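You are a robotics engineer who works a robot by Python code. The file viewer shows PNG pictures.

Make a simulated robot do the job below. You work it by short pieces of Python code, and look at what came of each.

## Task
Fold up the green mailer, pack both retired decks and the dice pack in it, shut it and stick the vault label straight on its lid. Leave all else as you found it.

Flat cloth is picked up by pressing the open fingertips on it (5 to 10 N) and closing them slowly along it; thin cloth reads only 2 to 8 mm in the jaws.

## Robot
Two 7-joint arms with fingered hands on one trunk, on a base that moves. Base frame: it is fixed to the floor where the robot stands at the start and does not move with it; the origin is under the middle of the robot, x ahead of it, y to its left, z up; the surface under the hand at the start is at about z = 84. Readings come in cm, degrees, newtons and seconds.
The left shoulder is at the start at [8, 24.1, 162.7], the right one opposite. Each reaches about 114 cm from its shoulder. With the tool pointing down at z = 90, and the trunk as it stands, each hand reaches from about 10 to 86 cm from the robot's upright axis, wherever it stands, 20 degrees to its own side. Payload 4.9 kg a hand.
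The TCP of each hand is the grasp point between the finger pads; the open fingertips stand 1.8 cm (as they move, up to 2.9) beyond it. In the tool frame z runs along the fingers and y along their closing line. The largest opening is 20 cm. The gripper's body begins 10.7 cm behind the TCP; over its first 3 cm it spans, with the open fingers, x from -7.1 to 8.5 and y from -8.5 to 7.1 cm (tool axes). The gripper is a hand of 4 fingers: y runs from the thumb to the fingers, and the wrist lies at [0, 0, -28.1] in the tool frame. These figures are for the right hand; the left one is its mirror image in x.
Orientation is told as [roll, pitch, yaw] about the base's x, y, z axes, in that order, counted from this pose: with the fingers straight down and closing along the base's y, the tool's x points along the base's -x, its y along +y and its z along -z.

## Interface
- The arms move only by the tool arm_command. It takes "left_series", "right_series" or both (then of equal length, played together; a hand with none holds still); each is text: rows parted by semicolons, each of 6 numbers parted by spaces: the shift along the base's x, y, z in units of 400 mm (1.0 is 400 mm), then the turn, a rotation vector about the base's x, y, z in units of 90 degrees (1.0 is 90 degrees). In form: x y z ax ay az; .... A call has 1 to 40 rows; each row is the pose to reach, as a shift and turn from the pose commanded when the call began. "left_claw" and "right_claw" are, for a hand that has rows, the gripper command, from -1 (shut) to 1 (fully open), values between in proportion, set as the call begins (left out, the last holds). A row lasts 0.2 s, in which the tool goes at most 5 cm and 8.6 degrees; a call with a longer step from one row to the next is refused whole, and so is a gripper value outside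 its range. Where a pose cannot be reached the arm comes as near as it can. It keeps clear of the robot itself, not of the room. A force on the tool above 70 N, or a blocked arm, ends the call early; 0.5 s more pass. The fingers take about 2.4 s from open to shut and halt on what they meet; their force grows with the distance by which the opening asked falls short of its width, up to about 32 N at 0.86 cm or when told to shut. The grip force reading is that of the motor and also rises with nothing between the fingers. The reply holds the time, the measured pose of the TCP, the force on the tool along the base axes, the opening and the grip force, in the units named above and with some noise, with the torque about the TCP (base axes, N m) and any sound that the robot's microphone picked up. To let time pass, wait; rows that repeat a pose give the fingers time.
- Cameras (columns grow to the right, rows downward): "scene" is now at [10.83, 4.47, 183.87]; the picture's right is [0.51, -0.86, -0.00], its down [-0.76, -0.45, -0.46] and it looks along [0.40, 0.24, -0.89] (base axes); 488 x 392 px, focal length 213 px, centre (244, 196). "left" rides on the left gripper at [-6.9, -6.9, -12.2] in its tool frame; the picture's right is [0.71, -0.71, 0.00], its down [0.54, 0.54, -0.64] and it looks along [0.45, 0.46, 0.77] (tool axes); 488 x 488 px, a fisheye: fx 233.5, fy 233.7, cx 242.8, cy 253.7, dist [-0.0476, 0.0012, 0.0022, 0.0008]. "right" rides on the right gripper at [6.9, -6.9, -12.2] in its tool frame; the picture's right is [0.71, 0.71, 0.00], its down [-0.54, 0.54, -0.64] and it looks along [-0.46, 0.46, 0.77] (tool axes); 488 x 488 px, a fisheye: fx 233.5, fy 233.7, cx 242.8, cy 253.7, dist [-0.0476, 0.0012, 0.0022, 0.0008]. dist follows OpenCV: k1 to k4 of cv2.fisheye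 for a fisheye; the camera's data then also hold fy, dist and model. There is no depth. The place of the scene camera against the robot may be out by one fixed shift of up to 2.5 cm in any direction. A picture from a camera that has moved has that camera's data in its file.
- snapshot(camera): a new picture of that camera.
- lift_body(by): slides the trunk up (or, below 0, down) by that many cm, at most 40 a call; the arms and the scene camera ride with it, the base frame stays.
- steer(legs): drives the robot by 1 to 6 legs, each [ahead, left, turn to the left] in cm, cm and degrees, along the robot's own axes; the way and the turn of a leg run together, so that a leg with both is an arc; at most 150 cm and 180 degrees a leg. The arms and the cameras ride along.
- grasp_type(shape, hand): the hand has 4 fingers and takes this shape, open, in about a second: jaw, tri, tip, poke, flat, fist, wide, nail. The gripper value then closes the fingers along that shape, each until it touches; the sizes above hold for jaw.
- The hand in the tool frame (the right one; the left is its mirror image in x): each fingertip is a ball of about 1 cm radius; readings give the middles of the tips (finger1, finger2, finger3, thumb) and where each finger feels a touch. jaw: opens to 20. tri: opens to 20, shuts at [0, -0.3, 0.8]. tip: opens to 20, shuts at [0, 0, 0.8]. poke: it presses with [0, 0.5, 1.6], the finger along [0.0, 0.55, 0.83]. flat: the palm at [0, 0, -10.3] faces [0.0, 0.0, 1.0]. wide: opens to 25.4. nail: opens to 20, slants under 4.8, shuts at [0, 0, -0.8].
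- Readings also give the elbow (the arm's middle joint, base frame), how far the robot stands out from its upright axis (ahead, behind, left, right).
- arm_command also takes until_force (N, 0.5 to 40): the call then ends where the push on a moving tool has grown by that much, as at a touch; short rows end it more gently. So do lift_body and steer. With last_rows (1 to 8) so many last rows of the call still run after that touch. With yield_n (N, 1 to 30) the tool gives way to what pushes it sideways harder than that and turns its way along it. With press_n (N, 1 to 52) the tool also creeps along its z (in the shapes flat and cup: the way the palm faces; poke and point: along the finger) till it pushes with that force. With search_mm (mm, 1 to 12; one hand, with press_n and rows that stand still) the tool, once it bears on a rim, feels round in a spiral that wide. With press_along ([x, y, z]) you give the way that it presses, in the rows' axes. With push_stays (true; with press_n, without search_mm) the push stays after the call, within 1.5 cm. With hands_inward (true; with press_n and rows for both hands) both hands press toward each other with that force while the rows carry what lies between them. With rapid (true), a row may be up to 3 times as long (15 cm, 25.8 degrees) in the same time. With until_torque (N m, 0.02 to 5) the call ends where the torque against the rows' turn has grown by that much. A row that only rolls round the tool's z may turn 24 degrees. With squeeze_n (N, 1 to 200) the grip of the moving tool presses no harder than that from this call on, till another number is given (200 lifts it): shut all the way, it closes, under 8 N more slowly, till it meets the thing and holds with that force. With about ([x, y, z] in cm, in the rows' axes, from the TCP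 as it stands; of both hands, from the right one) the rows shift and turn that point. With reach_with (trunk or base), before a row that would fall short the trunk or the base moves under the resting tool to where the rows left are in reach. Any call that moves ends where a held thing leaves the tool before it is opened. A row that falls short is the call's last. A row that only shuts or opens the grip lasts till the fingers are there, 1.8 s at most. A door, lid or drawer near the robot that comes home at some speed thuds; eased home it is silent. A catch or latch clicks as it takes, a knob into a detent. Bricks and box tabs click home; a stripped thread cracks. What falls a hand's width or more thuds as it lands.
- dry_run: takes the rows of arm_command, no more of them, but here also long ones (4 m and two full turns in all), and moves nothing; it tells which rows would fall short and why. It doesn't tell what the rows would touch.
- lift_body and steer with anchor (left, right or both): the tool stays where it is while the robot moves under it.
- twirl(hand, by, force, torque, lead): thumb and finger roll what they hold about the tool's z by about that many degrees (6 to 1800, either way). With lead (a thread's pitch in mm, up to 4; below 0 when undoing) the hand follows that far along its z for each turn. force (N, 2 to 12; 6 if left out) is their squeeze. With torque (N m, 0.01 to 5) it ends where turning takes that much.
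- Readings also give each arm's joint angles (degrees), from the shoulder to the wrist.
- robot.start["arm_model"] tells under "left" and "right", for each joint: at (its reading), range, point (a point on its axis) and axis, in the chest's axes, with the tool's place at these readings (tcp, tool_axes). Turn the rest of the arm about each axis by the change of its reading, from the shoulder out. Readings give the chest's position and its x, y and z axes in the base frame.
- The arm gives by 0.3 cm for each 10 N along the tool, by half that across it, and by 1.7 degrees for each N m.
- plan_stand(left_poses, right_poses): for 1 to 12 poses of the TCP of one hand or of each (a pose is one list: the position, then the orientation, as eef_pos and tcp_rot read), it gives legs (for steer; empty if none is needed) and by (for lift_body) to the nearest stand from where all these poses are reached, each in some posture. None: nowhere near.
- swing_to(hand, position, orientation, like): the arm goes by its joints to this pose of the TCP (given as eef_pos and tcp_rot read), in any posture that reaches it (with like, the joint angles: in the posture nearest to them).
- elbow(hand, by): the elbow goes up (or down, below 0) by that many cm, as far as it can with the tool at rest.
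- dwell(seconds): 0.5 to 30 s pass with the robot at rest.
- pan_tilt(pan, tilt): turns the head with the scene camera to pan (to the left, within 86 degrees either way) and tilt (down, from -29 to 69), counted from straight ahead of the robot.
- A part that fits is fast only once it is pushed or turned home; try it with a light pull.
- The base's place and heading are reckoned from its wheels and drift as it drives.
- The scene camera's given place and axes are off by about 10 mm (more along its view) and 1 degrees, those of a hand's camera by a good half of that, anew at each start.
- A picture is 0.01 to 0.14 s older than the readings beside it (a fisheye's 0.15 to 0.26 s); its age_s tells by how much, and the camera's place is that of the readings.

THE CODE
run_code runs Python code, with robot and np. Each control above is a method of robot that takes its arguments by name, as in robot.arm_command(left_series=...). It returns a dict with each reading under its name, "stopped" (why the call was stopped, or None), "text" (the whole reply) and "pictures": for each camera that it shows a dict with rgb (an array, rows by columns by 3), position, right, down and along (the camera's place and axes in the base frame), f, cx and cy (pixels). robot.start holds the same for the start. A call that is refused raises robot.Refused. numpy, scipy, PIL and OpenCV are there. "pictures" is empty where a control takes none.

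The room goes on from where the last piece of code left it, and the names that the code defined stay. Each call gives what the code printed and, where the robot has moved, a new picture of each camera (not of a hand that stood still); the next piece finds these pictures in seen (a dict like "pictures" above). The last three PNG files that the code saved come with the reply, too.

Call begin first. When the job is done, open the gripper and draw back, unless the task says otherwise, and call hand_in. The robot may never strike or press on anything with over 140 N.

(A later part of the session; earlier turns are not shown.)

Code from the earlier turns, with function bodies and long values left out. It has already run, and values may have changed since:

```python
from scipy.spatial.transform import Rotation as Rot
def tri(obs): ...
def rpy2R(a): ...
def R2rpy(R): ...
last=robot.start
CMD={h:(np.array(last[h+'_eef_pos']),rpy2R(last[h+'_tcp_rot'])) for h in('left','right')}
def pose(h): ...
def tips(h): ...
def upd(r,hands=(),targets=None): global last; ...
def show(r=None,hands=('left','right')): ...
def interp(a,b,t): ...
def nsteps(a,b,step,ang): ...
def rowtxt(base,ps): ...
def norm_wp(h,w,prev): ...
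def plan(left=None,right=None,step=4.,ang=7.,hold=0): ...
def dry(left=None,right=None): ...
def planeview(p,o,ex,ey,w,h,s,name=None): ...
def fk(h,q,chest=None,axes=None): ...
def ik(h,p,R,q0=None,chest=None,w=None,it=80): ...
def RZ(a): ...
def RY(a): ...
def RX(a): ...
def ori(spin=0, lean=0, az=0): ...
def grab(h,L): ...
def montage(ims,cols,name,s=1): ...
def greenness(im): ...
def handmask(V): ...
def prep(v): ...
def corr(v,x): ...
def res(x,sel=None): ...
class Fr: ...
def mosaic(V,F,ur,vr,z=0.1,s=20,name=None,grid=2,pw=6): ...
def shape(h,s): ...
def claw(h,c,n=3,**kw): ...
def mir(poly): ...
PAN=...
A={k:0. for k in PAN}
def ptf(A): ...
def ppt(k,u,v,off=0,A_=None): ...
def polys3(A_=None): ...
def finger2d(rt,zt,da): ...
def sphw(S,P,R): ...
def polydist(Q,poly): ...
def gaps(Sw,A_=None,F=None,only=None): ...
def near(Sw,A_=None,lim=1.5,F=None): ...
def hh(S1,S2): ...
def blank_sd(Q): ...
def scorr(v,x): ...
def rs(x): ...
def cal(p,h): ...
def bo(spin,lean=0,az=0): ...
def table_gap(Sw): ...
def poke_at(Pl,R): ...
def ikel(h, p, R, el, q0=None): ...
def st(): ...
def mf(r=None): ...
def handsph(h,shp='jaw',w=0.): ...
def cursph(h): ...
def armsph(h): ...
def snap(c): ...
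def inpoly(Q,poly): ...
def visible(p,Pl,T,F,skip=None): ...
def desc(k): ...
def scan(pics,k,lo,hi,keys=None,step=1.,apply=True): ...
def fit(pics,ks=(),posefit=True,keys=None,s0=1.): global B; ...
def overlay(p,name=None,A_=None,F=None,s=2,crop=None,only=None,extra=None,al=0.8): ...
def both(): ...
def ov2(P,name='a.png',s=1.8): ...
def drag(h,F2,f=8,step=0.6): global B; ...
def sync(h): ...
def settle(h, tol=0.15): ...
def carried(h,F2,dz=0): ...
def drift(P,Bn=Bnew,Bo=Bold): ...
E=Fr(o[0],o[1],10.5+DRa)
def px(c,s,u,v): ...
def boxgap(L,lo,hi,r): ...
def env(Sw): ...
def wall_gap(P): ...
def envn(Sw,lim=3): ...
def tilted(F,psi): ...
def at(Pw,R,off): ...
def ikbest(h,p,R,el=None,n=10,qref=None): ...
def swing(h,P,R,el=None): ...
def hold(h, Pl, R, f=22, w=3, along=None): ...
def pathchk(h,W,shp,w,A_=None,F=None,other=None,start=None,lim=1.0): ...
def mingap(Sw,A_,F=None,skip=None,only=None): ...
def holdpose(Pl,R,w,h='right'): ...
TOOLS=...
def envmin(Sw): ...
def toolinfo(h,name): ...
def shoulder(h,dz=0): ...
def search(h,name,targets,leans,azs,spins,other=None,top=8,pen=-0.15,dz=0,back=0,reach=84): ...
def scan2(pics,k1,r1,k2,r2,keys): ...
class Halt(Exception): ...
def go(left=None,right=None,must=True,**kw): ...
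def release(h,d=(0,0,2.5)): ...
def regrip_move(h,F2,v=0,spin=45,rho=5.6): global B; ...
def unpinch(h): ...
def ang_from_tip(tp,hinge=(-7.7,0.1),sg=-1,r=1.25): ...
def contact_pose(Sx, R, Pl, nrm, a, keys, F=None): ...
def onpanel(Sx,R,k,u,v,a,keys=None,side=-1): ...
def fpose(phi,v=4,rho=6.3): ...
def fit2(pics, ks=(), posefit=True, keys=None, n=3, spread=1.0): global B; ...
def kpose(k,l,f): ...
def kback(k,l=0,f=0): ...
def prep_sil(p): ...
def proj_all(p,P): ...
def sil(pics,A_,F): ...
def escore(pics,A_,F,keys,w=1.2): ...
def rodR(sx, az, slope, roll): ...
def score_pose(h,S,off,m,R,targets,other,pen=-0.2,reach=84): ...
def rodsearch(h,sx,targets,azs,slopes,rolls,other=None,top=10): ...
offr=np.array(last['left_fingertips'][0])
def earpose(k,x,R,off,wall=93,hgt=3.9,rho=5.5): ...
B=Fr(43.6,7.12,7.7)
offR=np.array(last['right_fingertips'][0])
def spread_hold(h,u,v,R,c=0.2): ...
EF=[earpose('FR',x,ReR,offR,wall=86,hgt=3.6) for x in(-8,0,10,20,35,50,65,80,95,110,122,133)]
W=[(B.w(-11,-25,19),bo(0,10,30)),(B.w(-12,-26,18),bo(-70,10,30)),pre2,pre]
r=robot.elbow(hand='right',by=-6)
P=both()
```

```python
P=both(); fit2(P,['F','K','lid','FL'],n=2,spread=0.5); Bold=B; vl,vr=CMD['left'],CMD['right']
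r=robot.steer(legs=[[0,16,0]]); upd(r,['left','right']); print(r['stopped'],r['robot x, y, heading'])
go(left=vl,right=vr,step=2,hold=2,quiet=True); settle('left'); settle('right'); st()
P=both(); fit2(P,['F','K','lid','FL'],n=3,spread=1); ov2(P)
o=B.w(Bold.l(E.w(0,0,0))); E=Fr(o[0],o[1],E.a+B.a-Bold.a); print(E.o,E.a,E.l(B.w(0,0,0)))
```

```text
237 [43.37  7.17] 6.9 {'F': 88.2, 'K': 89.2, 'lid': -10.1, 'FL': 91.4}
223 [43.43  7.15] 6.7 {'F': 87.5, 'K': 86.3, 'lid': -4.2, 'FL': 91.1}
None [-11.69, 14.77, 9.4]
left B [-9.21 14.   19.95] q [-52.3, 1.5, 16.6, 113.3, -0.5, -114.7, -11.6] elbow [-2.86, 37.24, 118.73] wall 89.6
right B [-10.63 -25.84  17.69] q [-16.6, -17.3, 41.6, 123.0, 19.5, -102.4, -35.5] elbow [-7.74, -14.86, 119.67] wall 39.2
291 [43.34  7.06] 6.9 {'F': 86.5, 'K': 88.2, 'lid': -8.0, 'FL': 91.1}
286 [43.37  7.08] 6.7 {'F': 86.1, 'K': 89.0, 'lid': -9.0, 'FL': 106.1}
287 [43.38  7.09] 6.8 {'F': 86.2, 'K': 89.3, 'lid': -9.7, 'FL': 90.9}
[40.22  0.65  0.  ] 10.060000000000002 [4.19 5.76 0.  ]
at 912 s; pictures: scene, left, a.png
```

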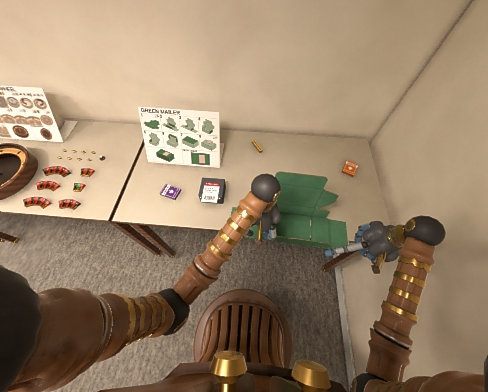

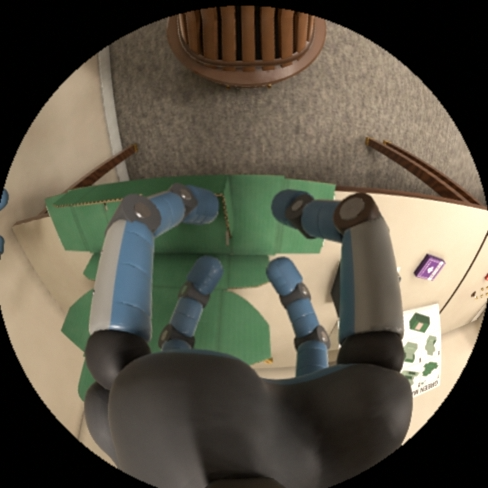

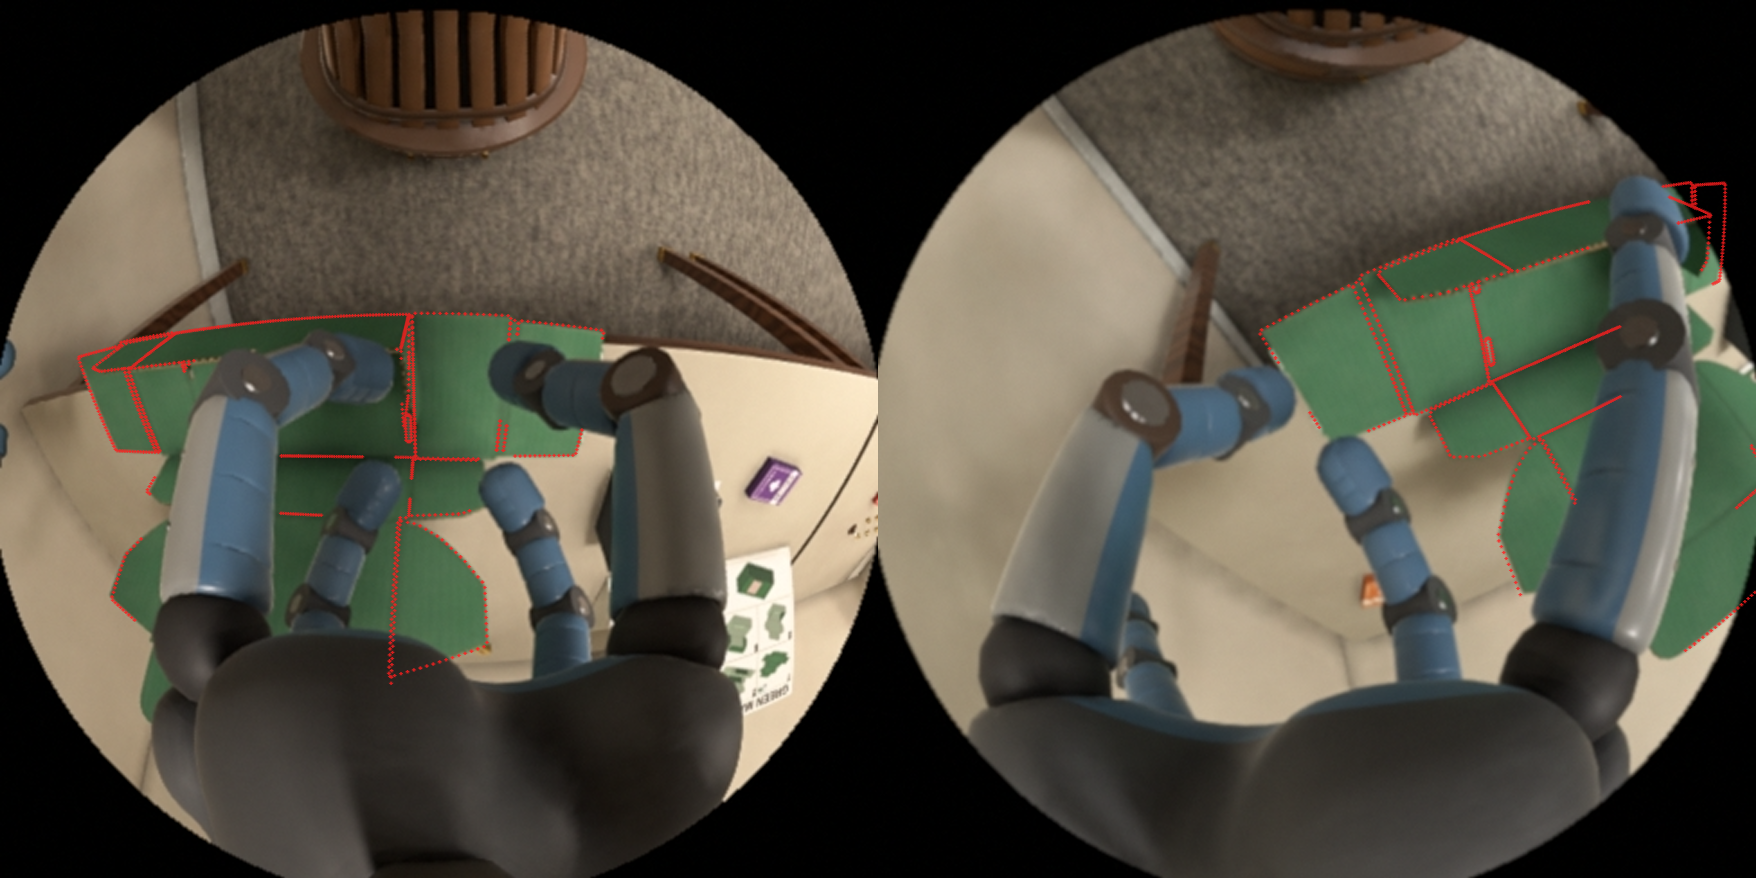

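```python
import inspect
print(A); print(B.__dict__); print(PAN)
st()
P=both()
```

```text
{'base': 0.0, 'F': np.float64(86.5), 'K': np.float64(88.19999999999999), 'FL': np.float64(91.10000000000001), 'FR': 0, 'KL': 0, 'KR': 0, 'OL': 0.0, 'OR': 0.0, 'SL': 0.0, 'SR': 0.0, 'IL': 0.0, 'IR': 0.0, 'lid': np.float64(-8.000000000000002), 'DL': np.float64(2.9000000000000004), 'DR': 0, 'T': 0.0}
{'o': array([43.34,  7.06,  0.  ]), 'a': np.float64(6.86), 'R': array([[ 0.99, -0.12,  0.  ],
       [ 0.12,  0.99,  0.  ],
       [ 0.  ,  0.  ,  1.  ]])}
{'base': (None, None, None, [(-7.7, -11.85), (-7.7, 11.85), (7.7, 11.85), (7.7, -11.85)]), 'F': ('base', (-7.7, 0), (-1, 0), [(-7.7, -11.6), (-15.8, -11.6), (-15.8, 11.6), (-7.7, 11.6)]), 'K': ('base', (7.7, 0), (1, 0), [(7.7, -11.6), (15.8, -11.6), (15.8, 11.6), (7.7, 11.6)]), 'FL': ('F', (0, 11.6), (0, 1), [(-7.95, 11.6), (-8.05, 18.3), (-8.5, 18.8), (-14.0, 18.8), (-15.25, 16.3), (-15.55, 11.6)]), 'FR': ('F', (0, -11.6), (0, -1), [(-7.95, -11.6), (-8.05, -18.3), (-8.5, -18.8), (-14.0, -18.8), (-15.25, -16.3), (-15.55, -11.6)]), 'KL': ('K', (0, 11.6), (0, 1), [(7.95, 11.6), (8.05, 18.3), (8.5, 18.8), (14.0, 18.8), (15.25, 16.3), (15.55, 11.6)]), 'KR': ('K', (0, -11.6), (0, -1), [(7.95, -11.6), (8.05, -18.3), (8.5, -18.8), (14.0, -18.8), (15.25, -16.3), (15.55, -11.6)]), 'OL': ('base', (0, 11.85), (0, 1), [(-7.8, 11.85), (-7.8, 20.1), (7.8, 20.1), (7.8, 11.85)]), 'OR': ('base', (0, -11.85), (0, -1), [(-7.8, -11.85), (-7.8, -20.1), (7.8, -20.1), (7.8, -11.85)]), 'SL': ('OL', (0, 20.1), (0, 1), [(-7.4, 20.1), (-7.4, 20.8), (7.4, 20.8), (7.4, 20.1)]), 'SR': ('OR', (0, -20.1), (0, -1), [(-7.4, -20.1), (-7.4, -20.8), (7.4, -20.8), (7.4, -20.1)]), 'IL': ('SL', (0, 20.8), (0, 1), [(-7.4, 20.8), (-7.15, 28.7), (7.15, 28.7), (7.4, 20.8)]), 'IR':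 ('SR', (0, -20.8), (0, -1), [(-7.4, -20.8), (-7.15, -28.7), (7.15, -28.7), (7.4, -20.8)]), 'lid': ('K', (15.8, 0), (1, 0), [(15.8, -10.85), (30.9, -10.85), (30.9, 10.85), (15.8, 10.85)]), 'DL': ('lid', (0, 10.65), (0, 1), [(16.1, 10.65), (16.5, 12.4), (17.9, 14.4), (20, 16.3), (22.4, 18), (27.6, 18), (30.1, 10.85), (30.1, 10.65)]), 'DR': ('lid', (0, -10.65), (0, -1), [(16.1, -10.65), (16.5, -12.4), (17.9, -14.4), (20, -16.3), (22.4, -18), (27.6, -18), (30.1, -10.85), (30.1, -10.65)]), 'T': ('lid', (30.9, 0), (1, 0), [(30.9, -10.3), (36.4, -10.3), (37.8, -9.7), (38.4, -8.3), (38.4, 8.3), (37.8, 9.7), (36.4, 10.3), (30.9, 10.3)])}
left B [-9.17 14.11 19.95] q [-52.3, 1.5, 16.6, 113.3, -0.5, -114.7, -11.6] elbow [-2.86, 37.24, 118.73] wall 89.7
right B [-10.58 -25.74  17.69] q [-16.6, -17.3, 41.6, 123.0, 19.5, -102.4, -35.5] elbow [-7.74, -14.86, 119.67] wall 39.3
at 912 s; pictures: none, as the robot has not moved
```

```python
P=both(); ov2(P)
```

```text
at 912 s; pictures: a.png
```

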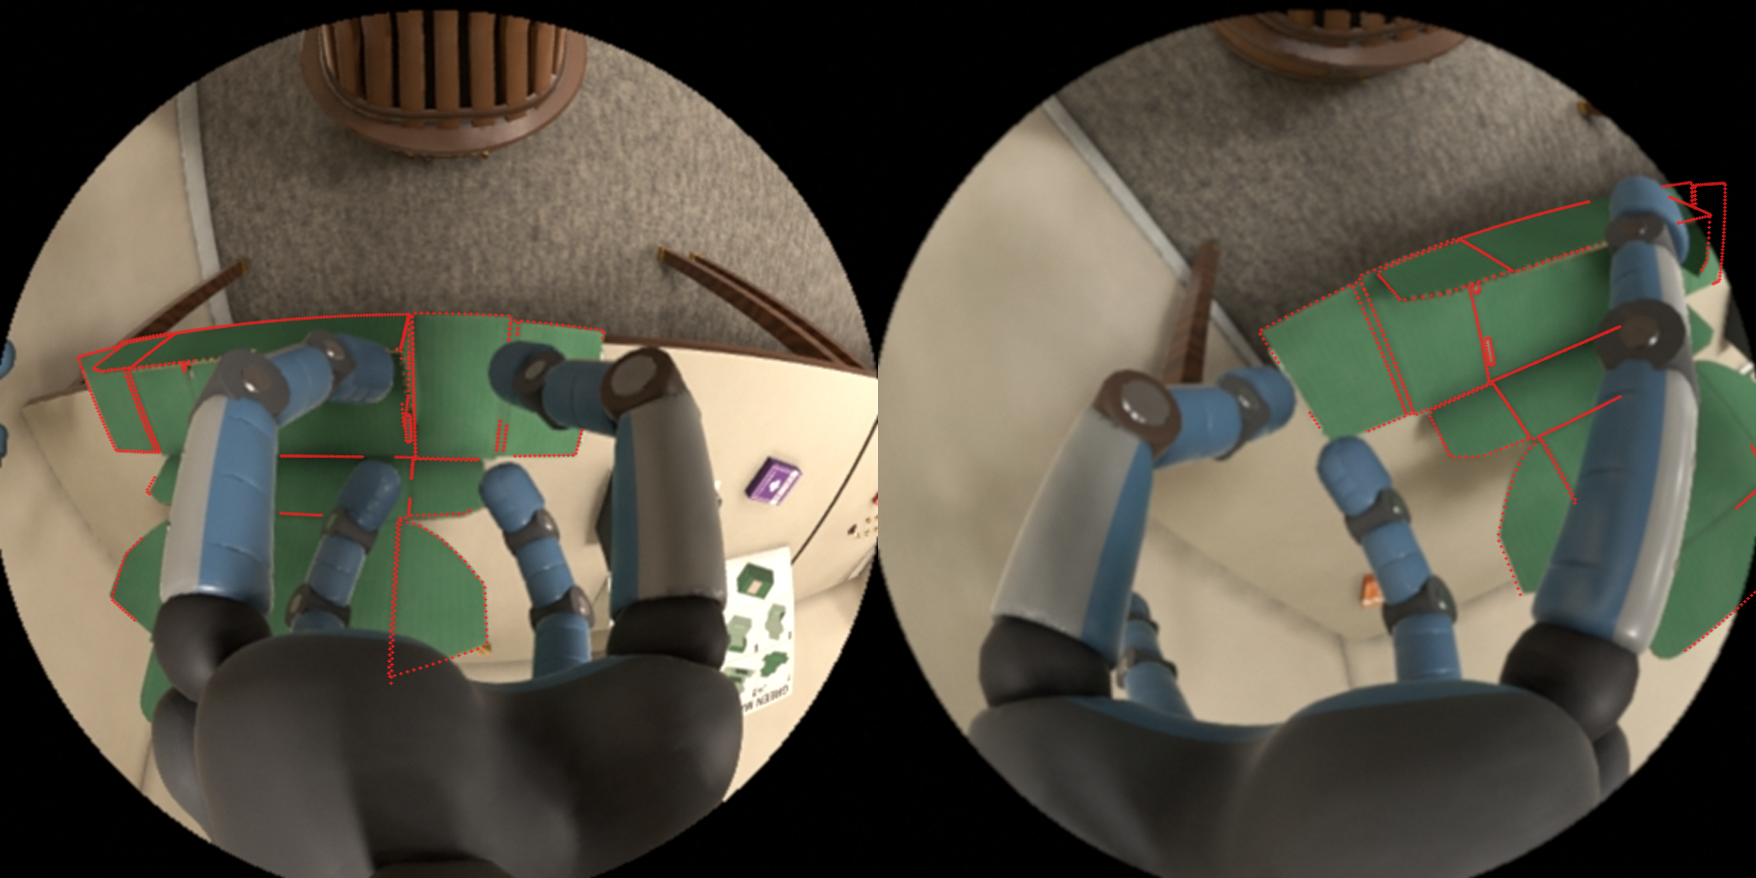

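```python
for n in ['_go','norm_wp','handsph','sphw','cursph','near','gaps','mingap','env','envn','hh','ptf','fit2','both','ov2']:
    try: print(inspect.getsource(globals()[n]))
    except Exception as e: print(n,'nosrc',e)
print(TOOLS, offr, offR)
P['scene']=snap('scene') if isinstance(P,dict) else None
```

```text
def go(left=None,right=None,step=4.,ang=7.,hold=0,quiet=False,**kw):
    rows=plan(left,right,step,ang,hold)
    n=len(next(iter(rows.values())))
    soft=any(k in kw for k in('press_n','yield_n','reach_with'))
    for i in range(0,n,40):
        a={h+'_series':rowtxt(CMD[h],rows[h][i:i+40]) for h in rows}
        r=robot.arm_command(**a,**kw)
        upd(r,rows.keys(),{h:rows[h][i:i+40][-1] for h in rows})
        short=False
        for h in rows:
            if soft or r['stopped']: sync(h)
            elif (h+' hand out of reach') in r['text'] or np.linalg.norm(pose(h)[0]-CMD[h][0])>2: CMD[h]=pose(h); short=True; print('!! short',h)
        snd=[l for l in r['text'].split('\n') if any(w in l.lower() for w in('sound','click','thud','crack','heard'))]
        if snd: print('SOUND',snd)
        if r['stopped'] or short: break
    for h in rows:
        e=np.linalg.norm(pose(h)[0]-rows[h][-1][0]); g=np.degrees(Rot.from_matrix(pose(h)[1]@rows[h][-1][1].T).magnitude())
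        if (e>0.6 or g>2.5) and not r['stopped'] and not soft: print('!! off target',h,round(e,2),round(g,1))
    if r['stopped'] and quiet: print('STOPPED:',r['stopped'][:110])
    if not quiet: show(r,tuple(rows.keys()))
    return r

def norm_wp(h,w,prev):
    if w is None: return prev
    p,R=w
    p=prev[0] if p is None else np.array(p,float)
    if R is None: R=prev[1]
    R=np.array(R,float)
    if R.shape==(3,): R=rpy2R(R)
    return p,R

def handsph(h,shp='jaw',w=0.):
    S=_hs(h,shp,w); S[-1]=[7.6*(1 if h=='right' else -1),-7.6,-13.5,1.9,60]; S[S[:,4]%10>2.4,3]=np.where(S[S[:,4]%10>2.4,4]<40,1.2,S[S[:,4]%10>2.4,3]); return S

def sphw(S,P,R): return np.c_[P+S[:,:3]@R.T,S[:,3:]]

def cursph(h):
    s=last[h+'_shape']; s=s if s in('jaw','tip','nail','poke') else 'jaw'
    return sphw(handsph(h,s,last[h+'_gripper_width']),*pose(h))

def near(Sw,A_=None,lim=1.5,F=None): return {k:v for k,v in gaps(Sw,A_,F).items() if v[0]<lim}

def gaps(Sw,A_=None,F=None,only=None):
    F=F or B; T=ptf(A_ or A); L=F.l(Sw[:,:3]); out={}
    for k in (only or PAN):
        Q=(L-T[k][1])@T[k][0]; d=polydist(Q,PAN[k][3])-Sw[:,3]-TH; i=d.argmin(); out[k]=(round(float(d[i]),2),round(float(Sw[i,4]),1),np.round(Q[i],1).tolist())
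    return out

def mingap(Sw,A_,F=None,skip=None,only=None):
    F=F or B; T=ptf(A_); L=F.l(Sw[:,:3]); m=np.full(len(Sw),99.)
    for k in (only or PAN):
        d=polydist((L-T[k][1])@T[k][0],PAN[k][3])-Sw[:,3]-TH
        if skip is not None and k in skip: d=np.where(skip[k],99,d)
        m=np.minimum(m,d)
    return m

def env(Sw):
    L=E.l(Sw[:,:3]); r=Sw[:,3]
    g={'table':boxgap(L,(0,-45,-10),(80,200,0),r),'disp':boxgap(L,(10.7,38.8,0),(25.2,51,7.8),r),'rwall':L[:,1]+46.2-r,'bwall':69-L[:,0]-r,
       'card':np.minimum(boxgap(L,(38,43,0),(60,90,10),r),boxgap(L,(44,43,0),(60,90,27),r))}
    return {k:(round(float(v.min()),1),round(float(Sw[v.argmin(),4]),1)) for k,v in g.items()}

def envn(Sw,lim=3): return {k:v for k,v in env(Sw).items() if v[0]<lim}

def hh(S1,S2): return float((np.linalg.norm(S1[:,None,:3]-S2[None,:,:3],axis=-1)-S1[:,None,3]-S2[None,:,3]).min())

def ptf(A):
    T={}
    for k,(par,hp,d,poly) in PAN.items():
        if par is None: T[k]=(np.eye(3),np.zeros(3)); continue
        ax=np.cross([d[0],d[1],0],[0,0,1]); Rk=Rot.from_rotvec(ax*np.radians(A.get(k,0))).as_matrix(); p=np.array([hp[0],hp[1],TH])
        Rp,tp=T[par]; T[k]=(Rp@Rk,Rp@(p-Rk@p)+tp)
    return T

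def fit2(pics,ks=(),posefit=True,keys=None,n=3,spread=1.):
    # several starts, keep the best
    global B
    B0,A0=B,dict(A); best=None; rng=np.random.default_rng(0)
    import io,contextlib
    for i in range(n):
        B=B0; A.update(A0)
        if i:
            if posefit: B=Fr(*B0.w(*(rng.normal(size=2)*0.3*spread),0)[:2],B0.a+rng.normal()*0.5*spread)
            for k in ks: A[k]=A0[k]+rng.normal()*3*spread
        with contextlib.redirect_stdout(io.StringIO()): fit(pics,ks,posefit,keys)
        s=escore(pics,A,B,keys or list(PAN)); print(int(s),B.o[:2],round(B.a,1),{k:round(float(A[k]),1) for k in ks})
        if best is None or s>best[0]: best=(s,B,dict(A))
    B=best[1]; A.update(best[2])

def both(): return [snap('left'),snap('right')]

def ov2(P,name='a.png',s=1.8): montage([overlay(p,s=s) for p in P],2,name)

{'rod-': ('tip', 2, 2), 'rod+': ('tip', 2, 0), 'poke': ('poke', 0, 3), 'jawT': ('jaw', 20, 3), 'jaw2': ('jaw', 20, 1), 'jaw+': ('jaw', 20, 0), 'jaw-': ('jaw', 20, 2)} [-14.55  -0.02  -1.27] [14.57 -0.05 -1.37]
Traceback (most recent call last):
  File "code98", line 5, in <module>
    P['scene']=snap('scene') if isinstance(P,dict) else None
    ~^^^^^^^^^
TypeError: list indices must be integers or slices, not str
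at 912 s; pictures: none, as the robot has not moved
```

```python
Rh=bo(-135)
hp=holdpose((-1.1,1.8),Rh,6,'left')
print(B.l(hp[0]))
pathchk('left',[(B.w(-0.55,1.8,20),Rh),(B.w(-0.55,1.8,12),Rh),hp],'jaw',6,lim=2)
SL=sphw(handsph('left','jaw',12),*holdpose((-1.1,1.8),Rh,12,'left'))
print(near(SL))
ReR=rodR(1,65,55,45)
pre=at(B.w(-11.5,-18,5),ReR,offR); pre2=at(B.w(-12,-21,14),ReR,offR)
print(B.l(pre[0]),B.l(pre2[0]),B.l(CMD['right'][0]), np.degrees(Rot.from_matrix(CMD['right'][1]@ReR.T).magnitude()))
W=[earpose('FR',x,ReR,offR,wall=86,hgt=3.6) for x in range(-8,134,10)]
pathchk('right',[pre2,pre,W[0]],'tip',2,other=SL,lim=3)
for x,w in zip(range(-8,134,10),W):
    a=dict(A,F=86,FR=x); S=sphw(handsph('right','tip',2),*w); print(x,B.l(w[0]).round(1),near(S,a,1.0),envn(S),round(hh(S,SL),1))
print(dry(right=[pre2,pre]+W))
```

```text
[-1.1   1.8   2.22]
{'base': (0.0, 2.9, 2), 'F': (0.29, 20.9, 2), 'table': (0.2, 2.9, 2)}
{'base': (0.0, 2.9, [3.8, 6.7, 1.4]), 'F': (-0.76, 31.9, [-10.6, 8.2, 0.5]), 'K': (1.35, 11.9, [10.6, -4.6, 2.6])}
[-23.92 -25.3    7.56] [-24.42 -28.3   16.56] [-10.72 -25.82  17.77] 89.48360289277774
{'FR': (0.88, 2.9, 2), 'OR': (2.75, 2.9, 2)}
-8 [-22.4 -24.2   6.1] {'FR': (0.09, 2.9, [-11.2, -17.2, -1.3])} {} 10.4
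2 [-21.5 -24.4   6.2] {'FR': (0.1, 2.9, [-11.2, -17.1, -1.3])} {} 10.5
12 [-20.5 -24.5   6.2] {'FR': (0.1, 2.9, [-11.2, -17.1, -1.3])} {} 10.5
22 [-19.5 -24.5   6.3] {'FR': (0.11, 2.9, [-11.2, -17.1, -1.3])} {} 10.4
32 [-18.6 -24.2   6.4] {'FR': (0.11, 2.9, [-11.2, -17.1, -1.3])} {} 10.2
42 [-17.7 -23.9   6.4] {'FR': (0.1, 2.9, [-11.2, -17.1, -1.3])} {} 10.0
52 [-16.8 -23.3   6.5] {'FR': (0.1, 2.9, [-11.2, -17.1, -1.3])} {'table': (2.8, 2.9)} 9.6
62 [-16.1 -22.6   6.6] {'FR': (0.09, 2.9, [-11.2, -17.0, -1.3])} {'table': (2.7, 2.9)} 9.2
72 [-15.6 -21.8   6.6] {'FR': (0.08, 2.9, [-11.2, -17.0, -1.3])} {'table': (2.7, 2.9)} 8.7
82 [-15.1 -20.9   6.6] {'FR': (0.06, 2.9, [-11.2, -17.0, -1.3])} {'table': (2.8, 2.9)} 8.0
92 [-14.8 -20.    6.6] {'FR': (0.05, 2.9, [-11.2, -17.0, -1.2])} {'table': (2.8, 2.9)} 7.3
102 [-14.7 -19.    6.6] {'FR': (0.03, 2.9, [-11.2, -17.0, -1.2])} {'table': (2.8, 2.9)} 6.6
112 [-14.8 -18.    6.6] {'FR': (0.01, 2.9, [-11.2, -17.0, -1.2])} {'table': (2.8, 2.9)} 5.7
122 [-15.  -17.1   6.6] {'FR': (-0.01, 2.9, [-11.2, -17.0, -1.2])} {'table': (2.8, 2.9)} 4.9
132 [-15.4 -16.2   6.6] {'FR': (-0.03, 2.9, [-11.2, -17.0, -1.2])} {'table': (2.7, 2.9)} 3.9
every row is in reach
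right fingertips at the last pose, as now bent (base frame): [[41.5, -2.1, 88.0], [30.6, -12.1, 89.1], [19.7, -20.0, 95.5], [28.7, -9.1, 90.7]]
{'stopped': None, 'text': 'every row is in reach\nright fingertips at the last pose, as now bent (base frame): [[41.5, -2.1, 88.0], [30.6, -12.1, 89.1], [19.7, -20.0, 95.5], [28.7, -9.1, 90.7]]', 'every row is in reach': '', 'right fingertips at the last pose, as now bent (base frame)': [[41.5, -2.1, 88.0], [30.6, -12.1, 89.1], [19.7, -20.0, 95.5], [28.7, -9.1, 90.7]], 'pictures': {}}
at 912 s; pictures: scene
```

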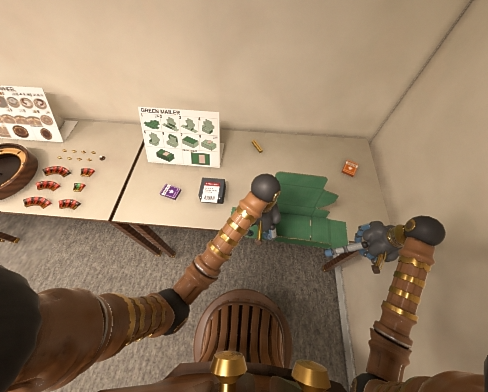

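```python
go(left=(B.w(-0.55,1.8,20),Rh),quiet=True,step=3)
spread_hold('left',-1.1,1.8,Rh)
print(B.l(tips('left')).round(1)); st()
go(right=[pre2],quiet=True,step=3,ang=6); st()
P=both(); ov2(P)
```

```text
hold [-0.5, -0.42, 5.96] [[-3.9, -1.2, 1.6], [1.7, -1.2, 1.6], [1.7, 4.4, 1.5], [-4.0, 4.4, 1.5]]
[0.2, 0.37, 15.28] 11.98 [-1.06  1.67  2.21]
[[-6.  -3.2  1.4]
 [ 3.8 -3.2  1.4]
 [ 3.7  6.5  1.3]
 [-6.1  6.6  1.3]]
left B [-1.06  1.67  2.21] q [-54.4, 18.5, 18.5, 67.4, -5.7, -84.8, -10.4] elbow [6.0, 28.09, 121.99] wall 79.2
right B [-10.73 -25.82  17.77] q [-16.6, -17.3, 41.6, 123.1, 19.5, -102.5, -35.5] elbow [-7.58, -14.83, 119.45] wall 39.3
left B [-1.07  1.58  2.23] q [-54.4, 18.5, 18.4, 67.3, -5.7, -84.6, -10.4] elbow [5.94, 28.1, 122.19] wall 79.2
right B [-24.14 -28.2   16.5 ] q [-60.0, -40.3, 64.4, 111.2, 52.2, -114.4, 69.7] elbow [-5.52, -34.85, 127.82] wall 19.2
at 929 s; pictures: scene, right, left, a.png
```

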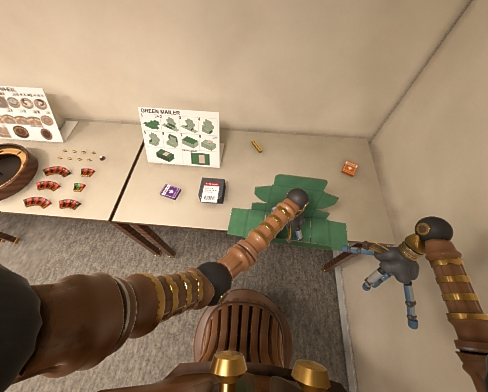

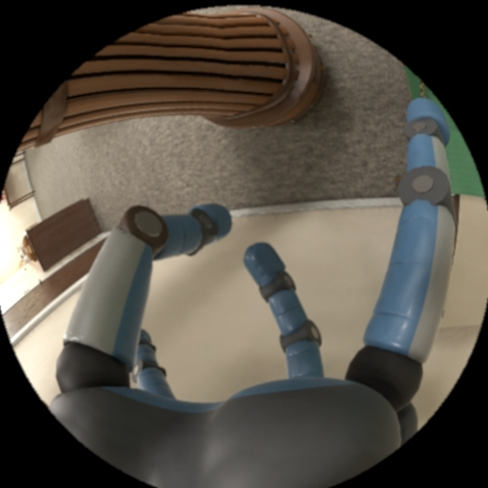

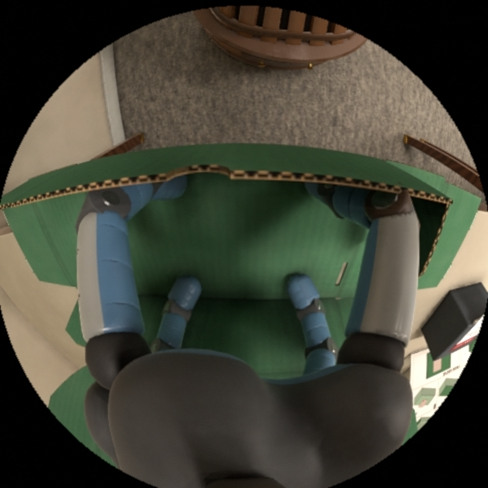

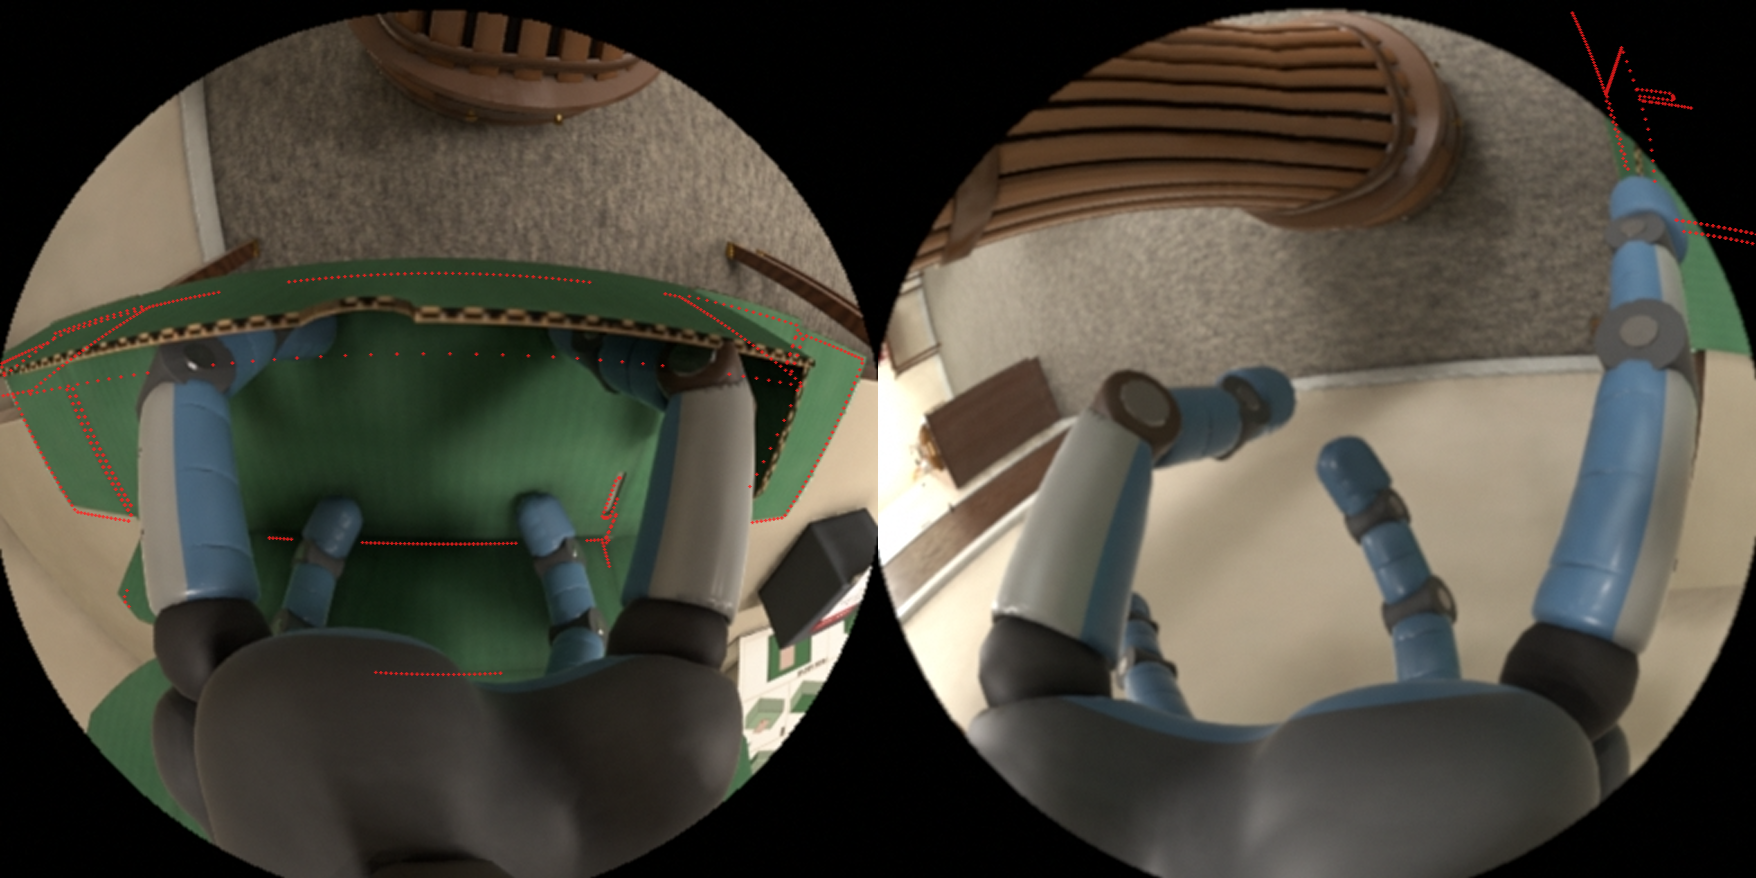

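```python
print(envn(armsph('right'),30))
scan([P[0]],'F',70,95)
print(A['F'])
go(right=[pre],quiet=True,step=2.5); settle('right'); st(); print(envn(armsph('right'),30)); print(B.l(tips('right')).round(1))
print(pose('right')[1].T@(tips('right')[0]-pose('right')[0]))
P=both(); ov2(P)
```

```text
{'rwall': (12.5, 70.0)}
F [(74.0, -485), (80.0, -688)]
74.0
left B [-1.01  1.67  2.28] q [-54.4, 18.4, 18.4, 67.6, -5.8, -84.8, -10.4] elbow [5.76, 28.02, 122.07] wall 79.2
right B [-23.87 -25.17   7.57] q [-68.0, -43.7, 56.3, 101.1, 55.4, -98.1, 73.2] elbow [-2.67, -36.77, 129.23] wall 16.8
{'table': (29.3, 70.0), 'rwall': (9.8, 70.0)}
[[-11.4 -17.8   5.1]
 [-23.4 -26.6   6.1]
 [-35.2 -33.1  12.4]
 [-25.  -23.3   7.6]]
[14.57 -0.05 -1.37]
at 932 s; pictures: scene, right, a.png
```

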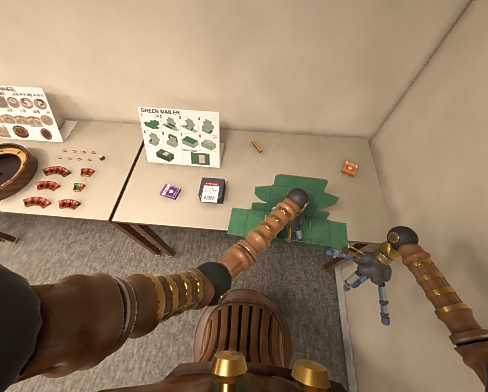

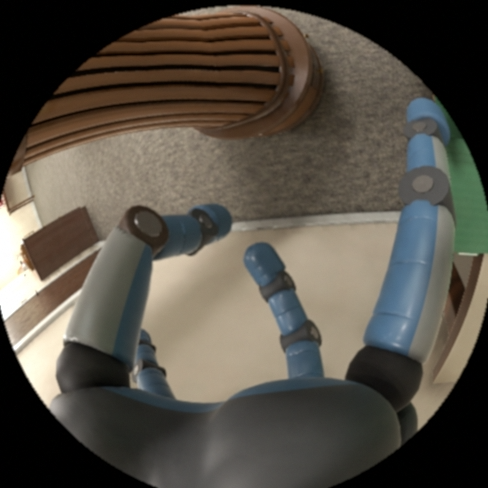

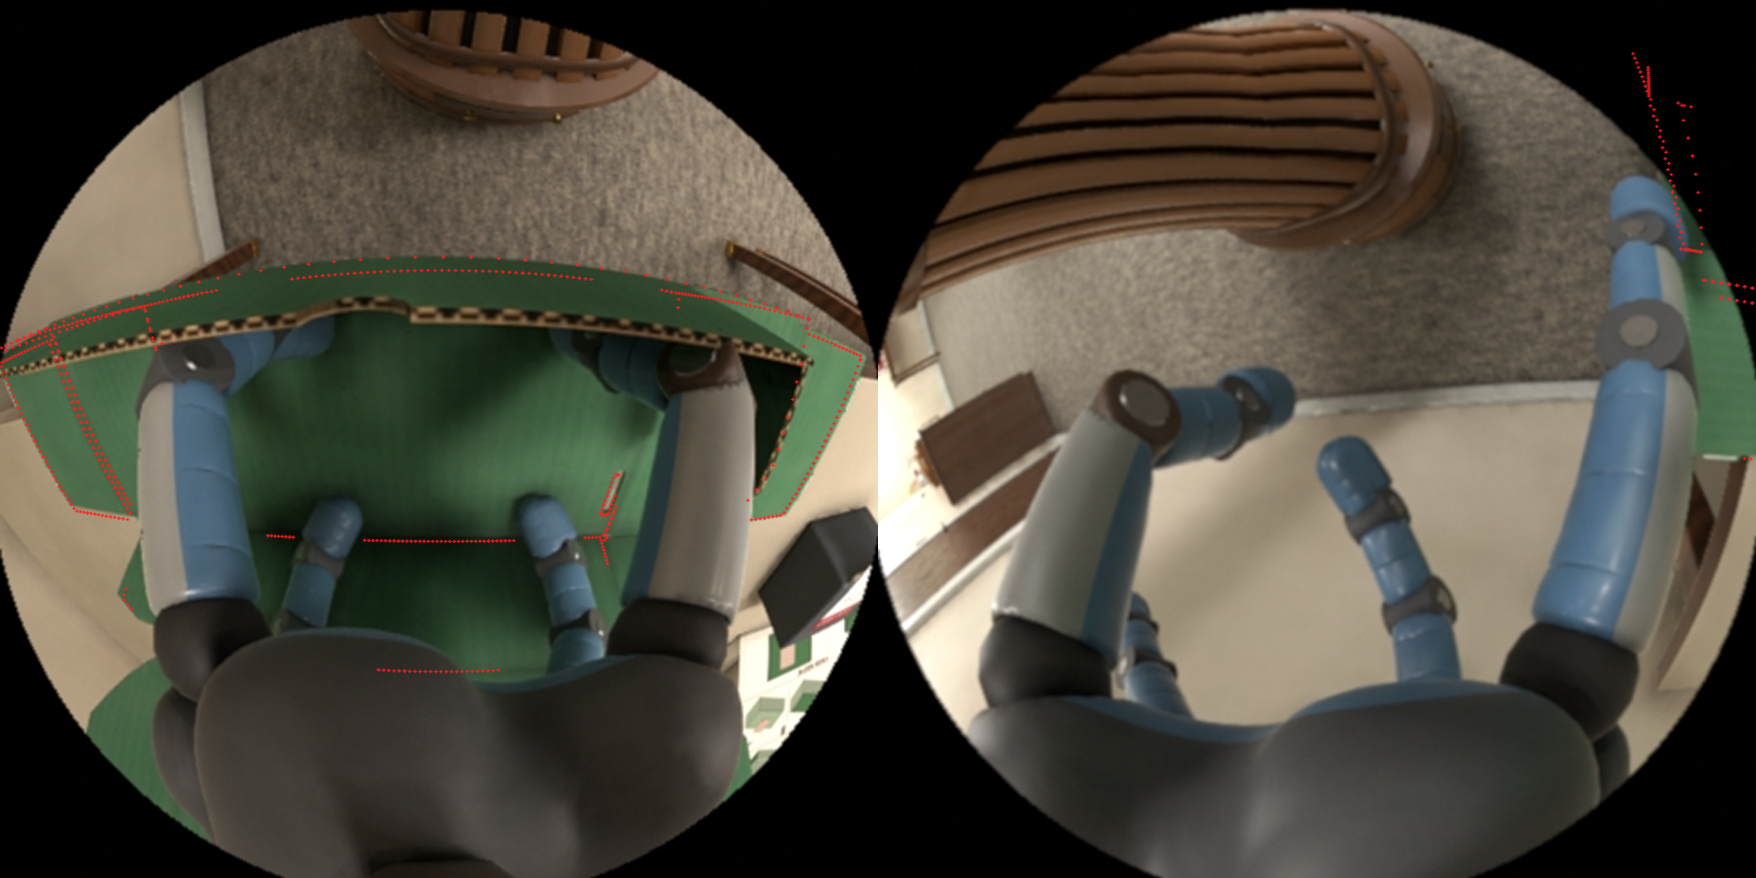

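```python
A['F']=82
W=[earpose('FR',x,ReR,offR,wall=84,hgt=3.6) for x in range(-8,63,10)]
r=go(right=W,step=1.0,until_force=4,quiet=True); print(r['stopped'],last['right_ft_force'],B.l(tips('right')[0]),B.l(pose('right')[0])); st()
if not r['stopped']:
    W=[earpose('FR',x,ReR,offR,wall=85,hgt=3.6) for x in list(range(72,133,10))]
    r=go(right=W,step=0.8,until_force=4,hold=2,quiet=True); print(r['stopped'],last['right_ft_force'],B.l(tips('right')[0]),B.l(pose('right')[0])); st()
A['FR']=125
P=both(); ov2(P)
```

```text
None [-0.5, -0.6, -0.1] [ -3.78 -14.97   4.09] [-16.26 -22.2    6.61]
left B [-1.07  1.68  2.24] q [-54.4, 18.4, 18.4, 67.5, -5.8, -84.7, -10.4] elbow [6.09, 28.11, 122.16] wall 79.2
right B [-16.26 -22.2    6.61] q [-80.8, -38.1, 66.4, 93.1, 54.8, -99.6, 74.7] elbow [4.28, -33.89, 127.06] wall 18.5
None [0.6, -0.7, 0.1] [-3.07 -8.82  4.11] [-15.54 -15.93   6.76]
left B [-1.06  1.54  2.19] q [-54.5, 18.4, 18.4, 67.6, -5.7, -84.7, -10.2] elbow [5.9, 28.45, 122.05] wall 79.6
right B [-15.54 -15.93   6.76] q [-83.3, -34.7, 65.2, 95.5, 53.1, -100.1, 80.9] elbow [5.05, -31.57, 125.75] wall 20.6
at 940 s; pictures: scene, right, a.png
```

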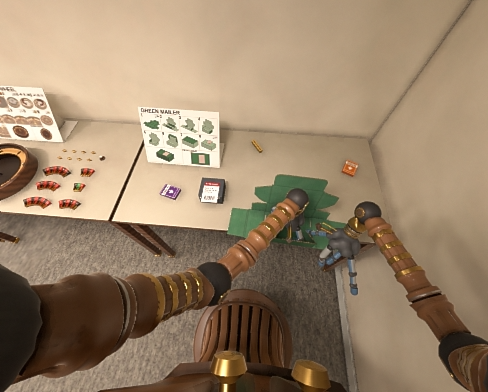

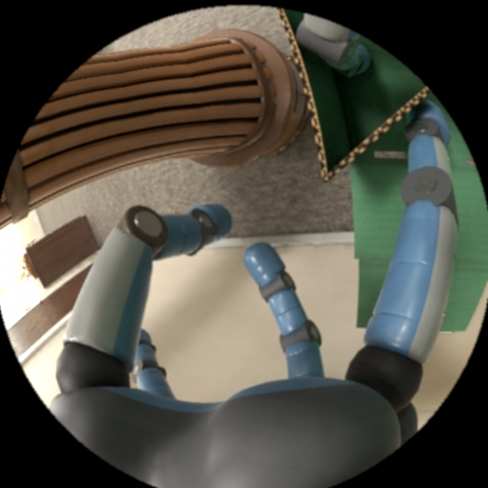

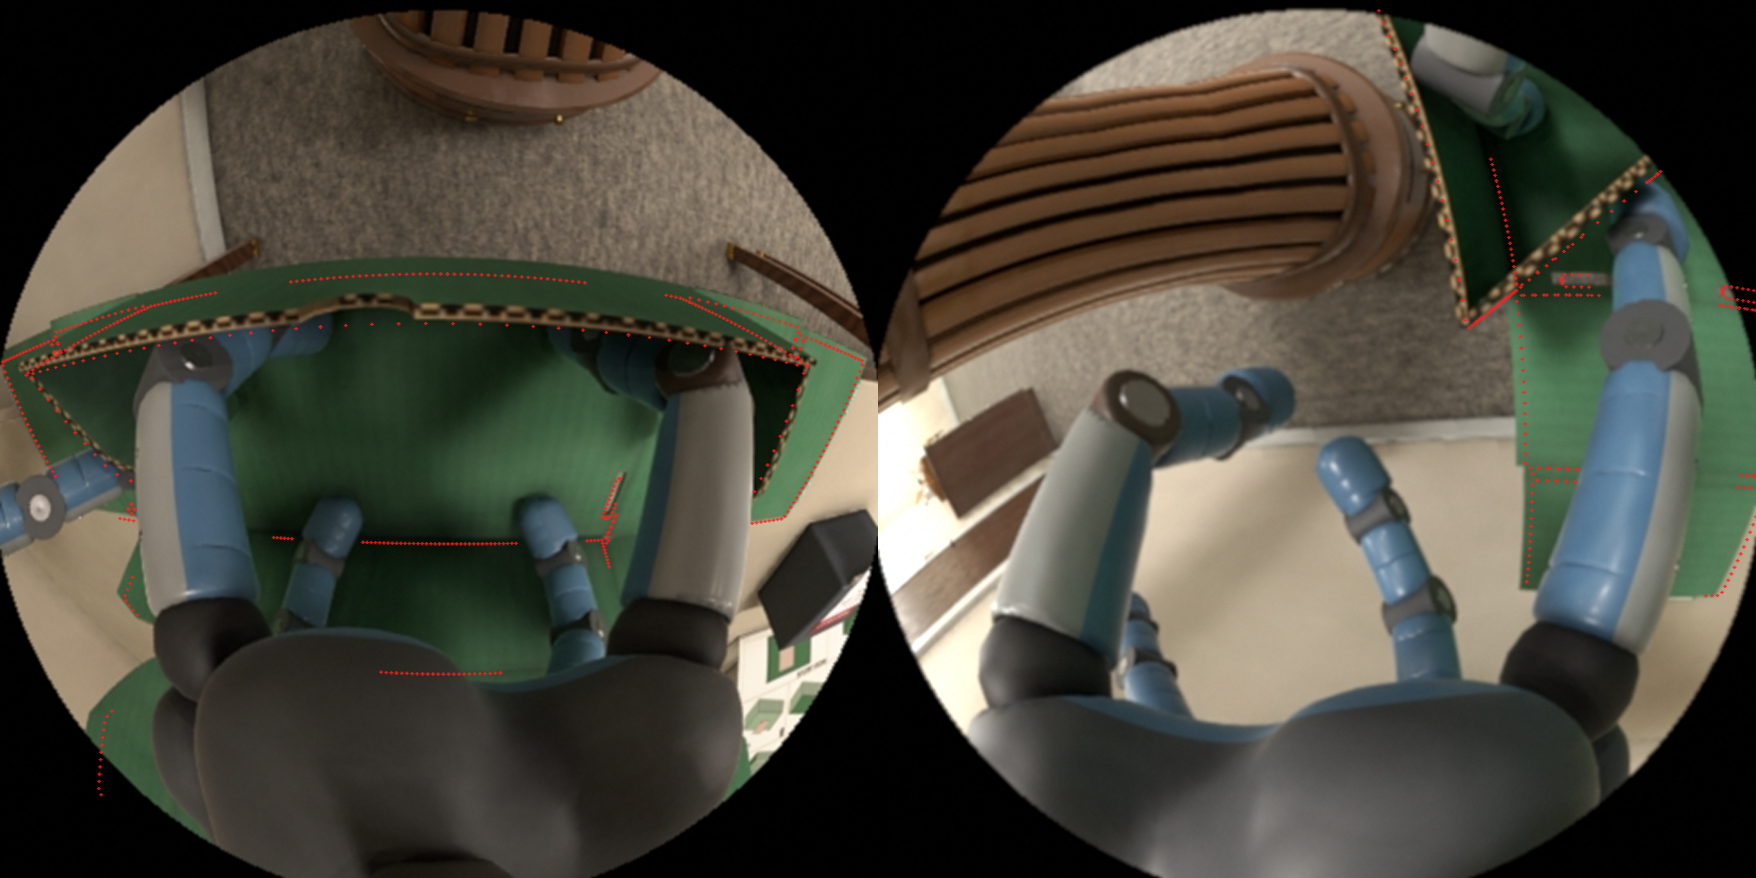

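```python
r=go(right=earpose('FR',135,ReR,offR,wall=85,hgt=3.6),step=0.5,until_force=4,hold=2,quiet=True)
W=[earpose('FR',x,ReR,offR,wall=85,hgt=3.6) for x in (122,110,98,86,74)]
go(right=W,step=1.2,quiet=True,hold=2)
A['FR']=90
P=both(); scan(P,'FR',70,115); ov2(P)
```

```text
FR [(83.0, -1172), (90.0, -1177), (95.0, -1177)]
at 943 s; pictures: scene, right, a.png
```

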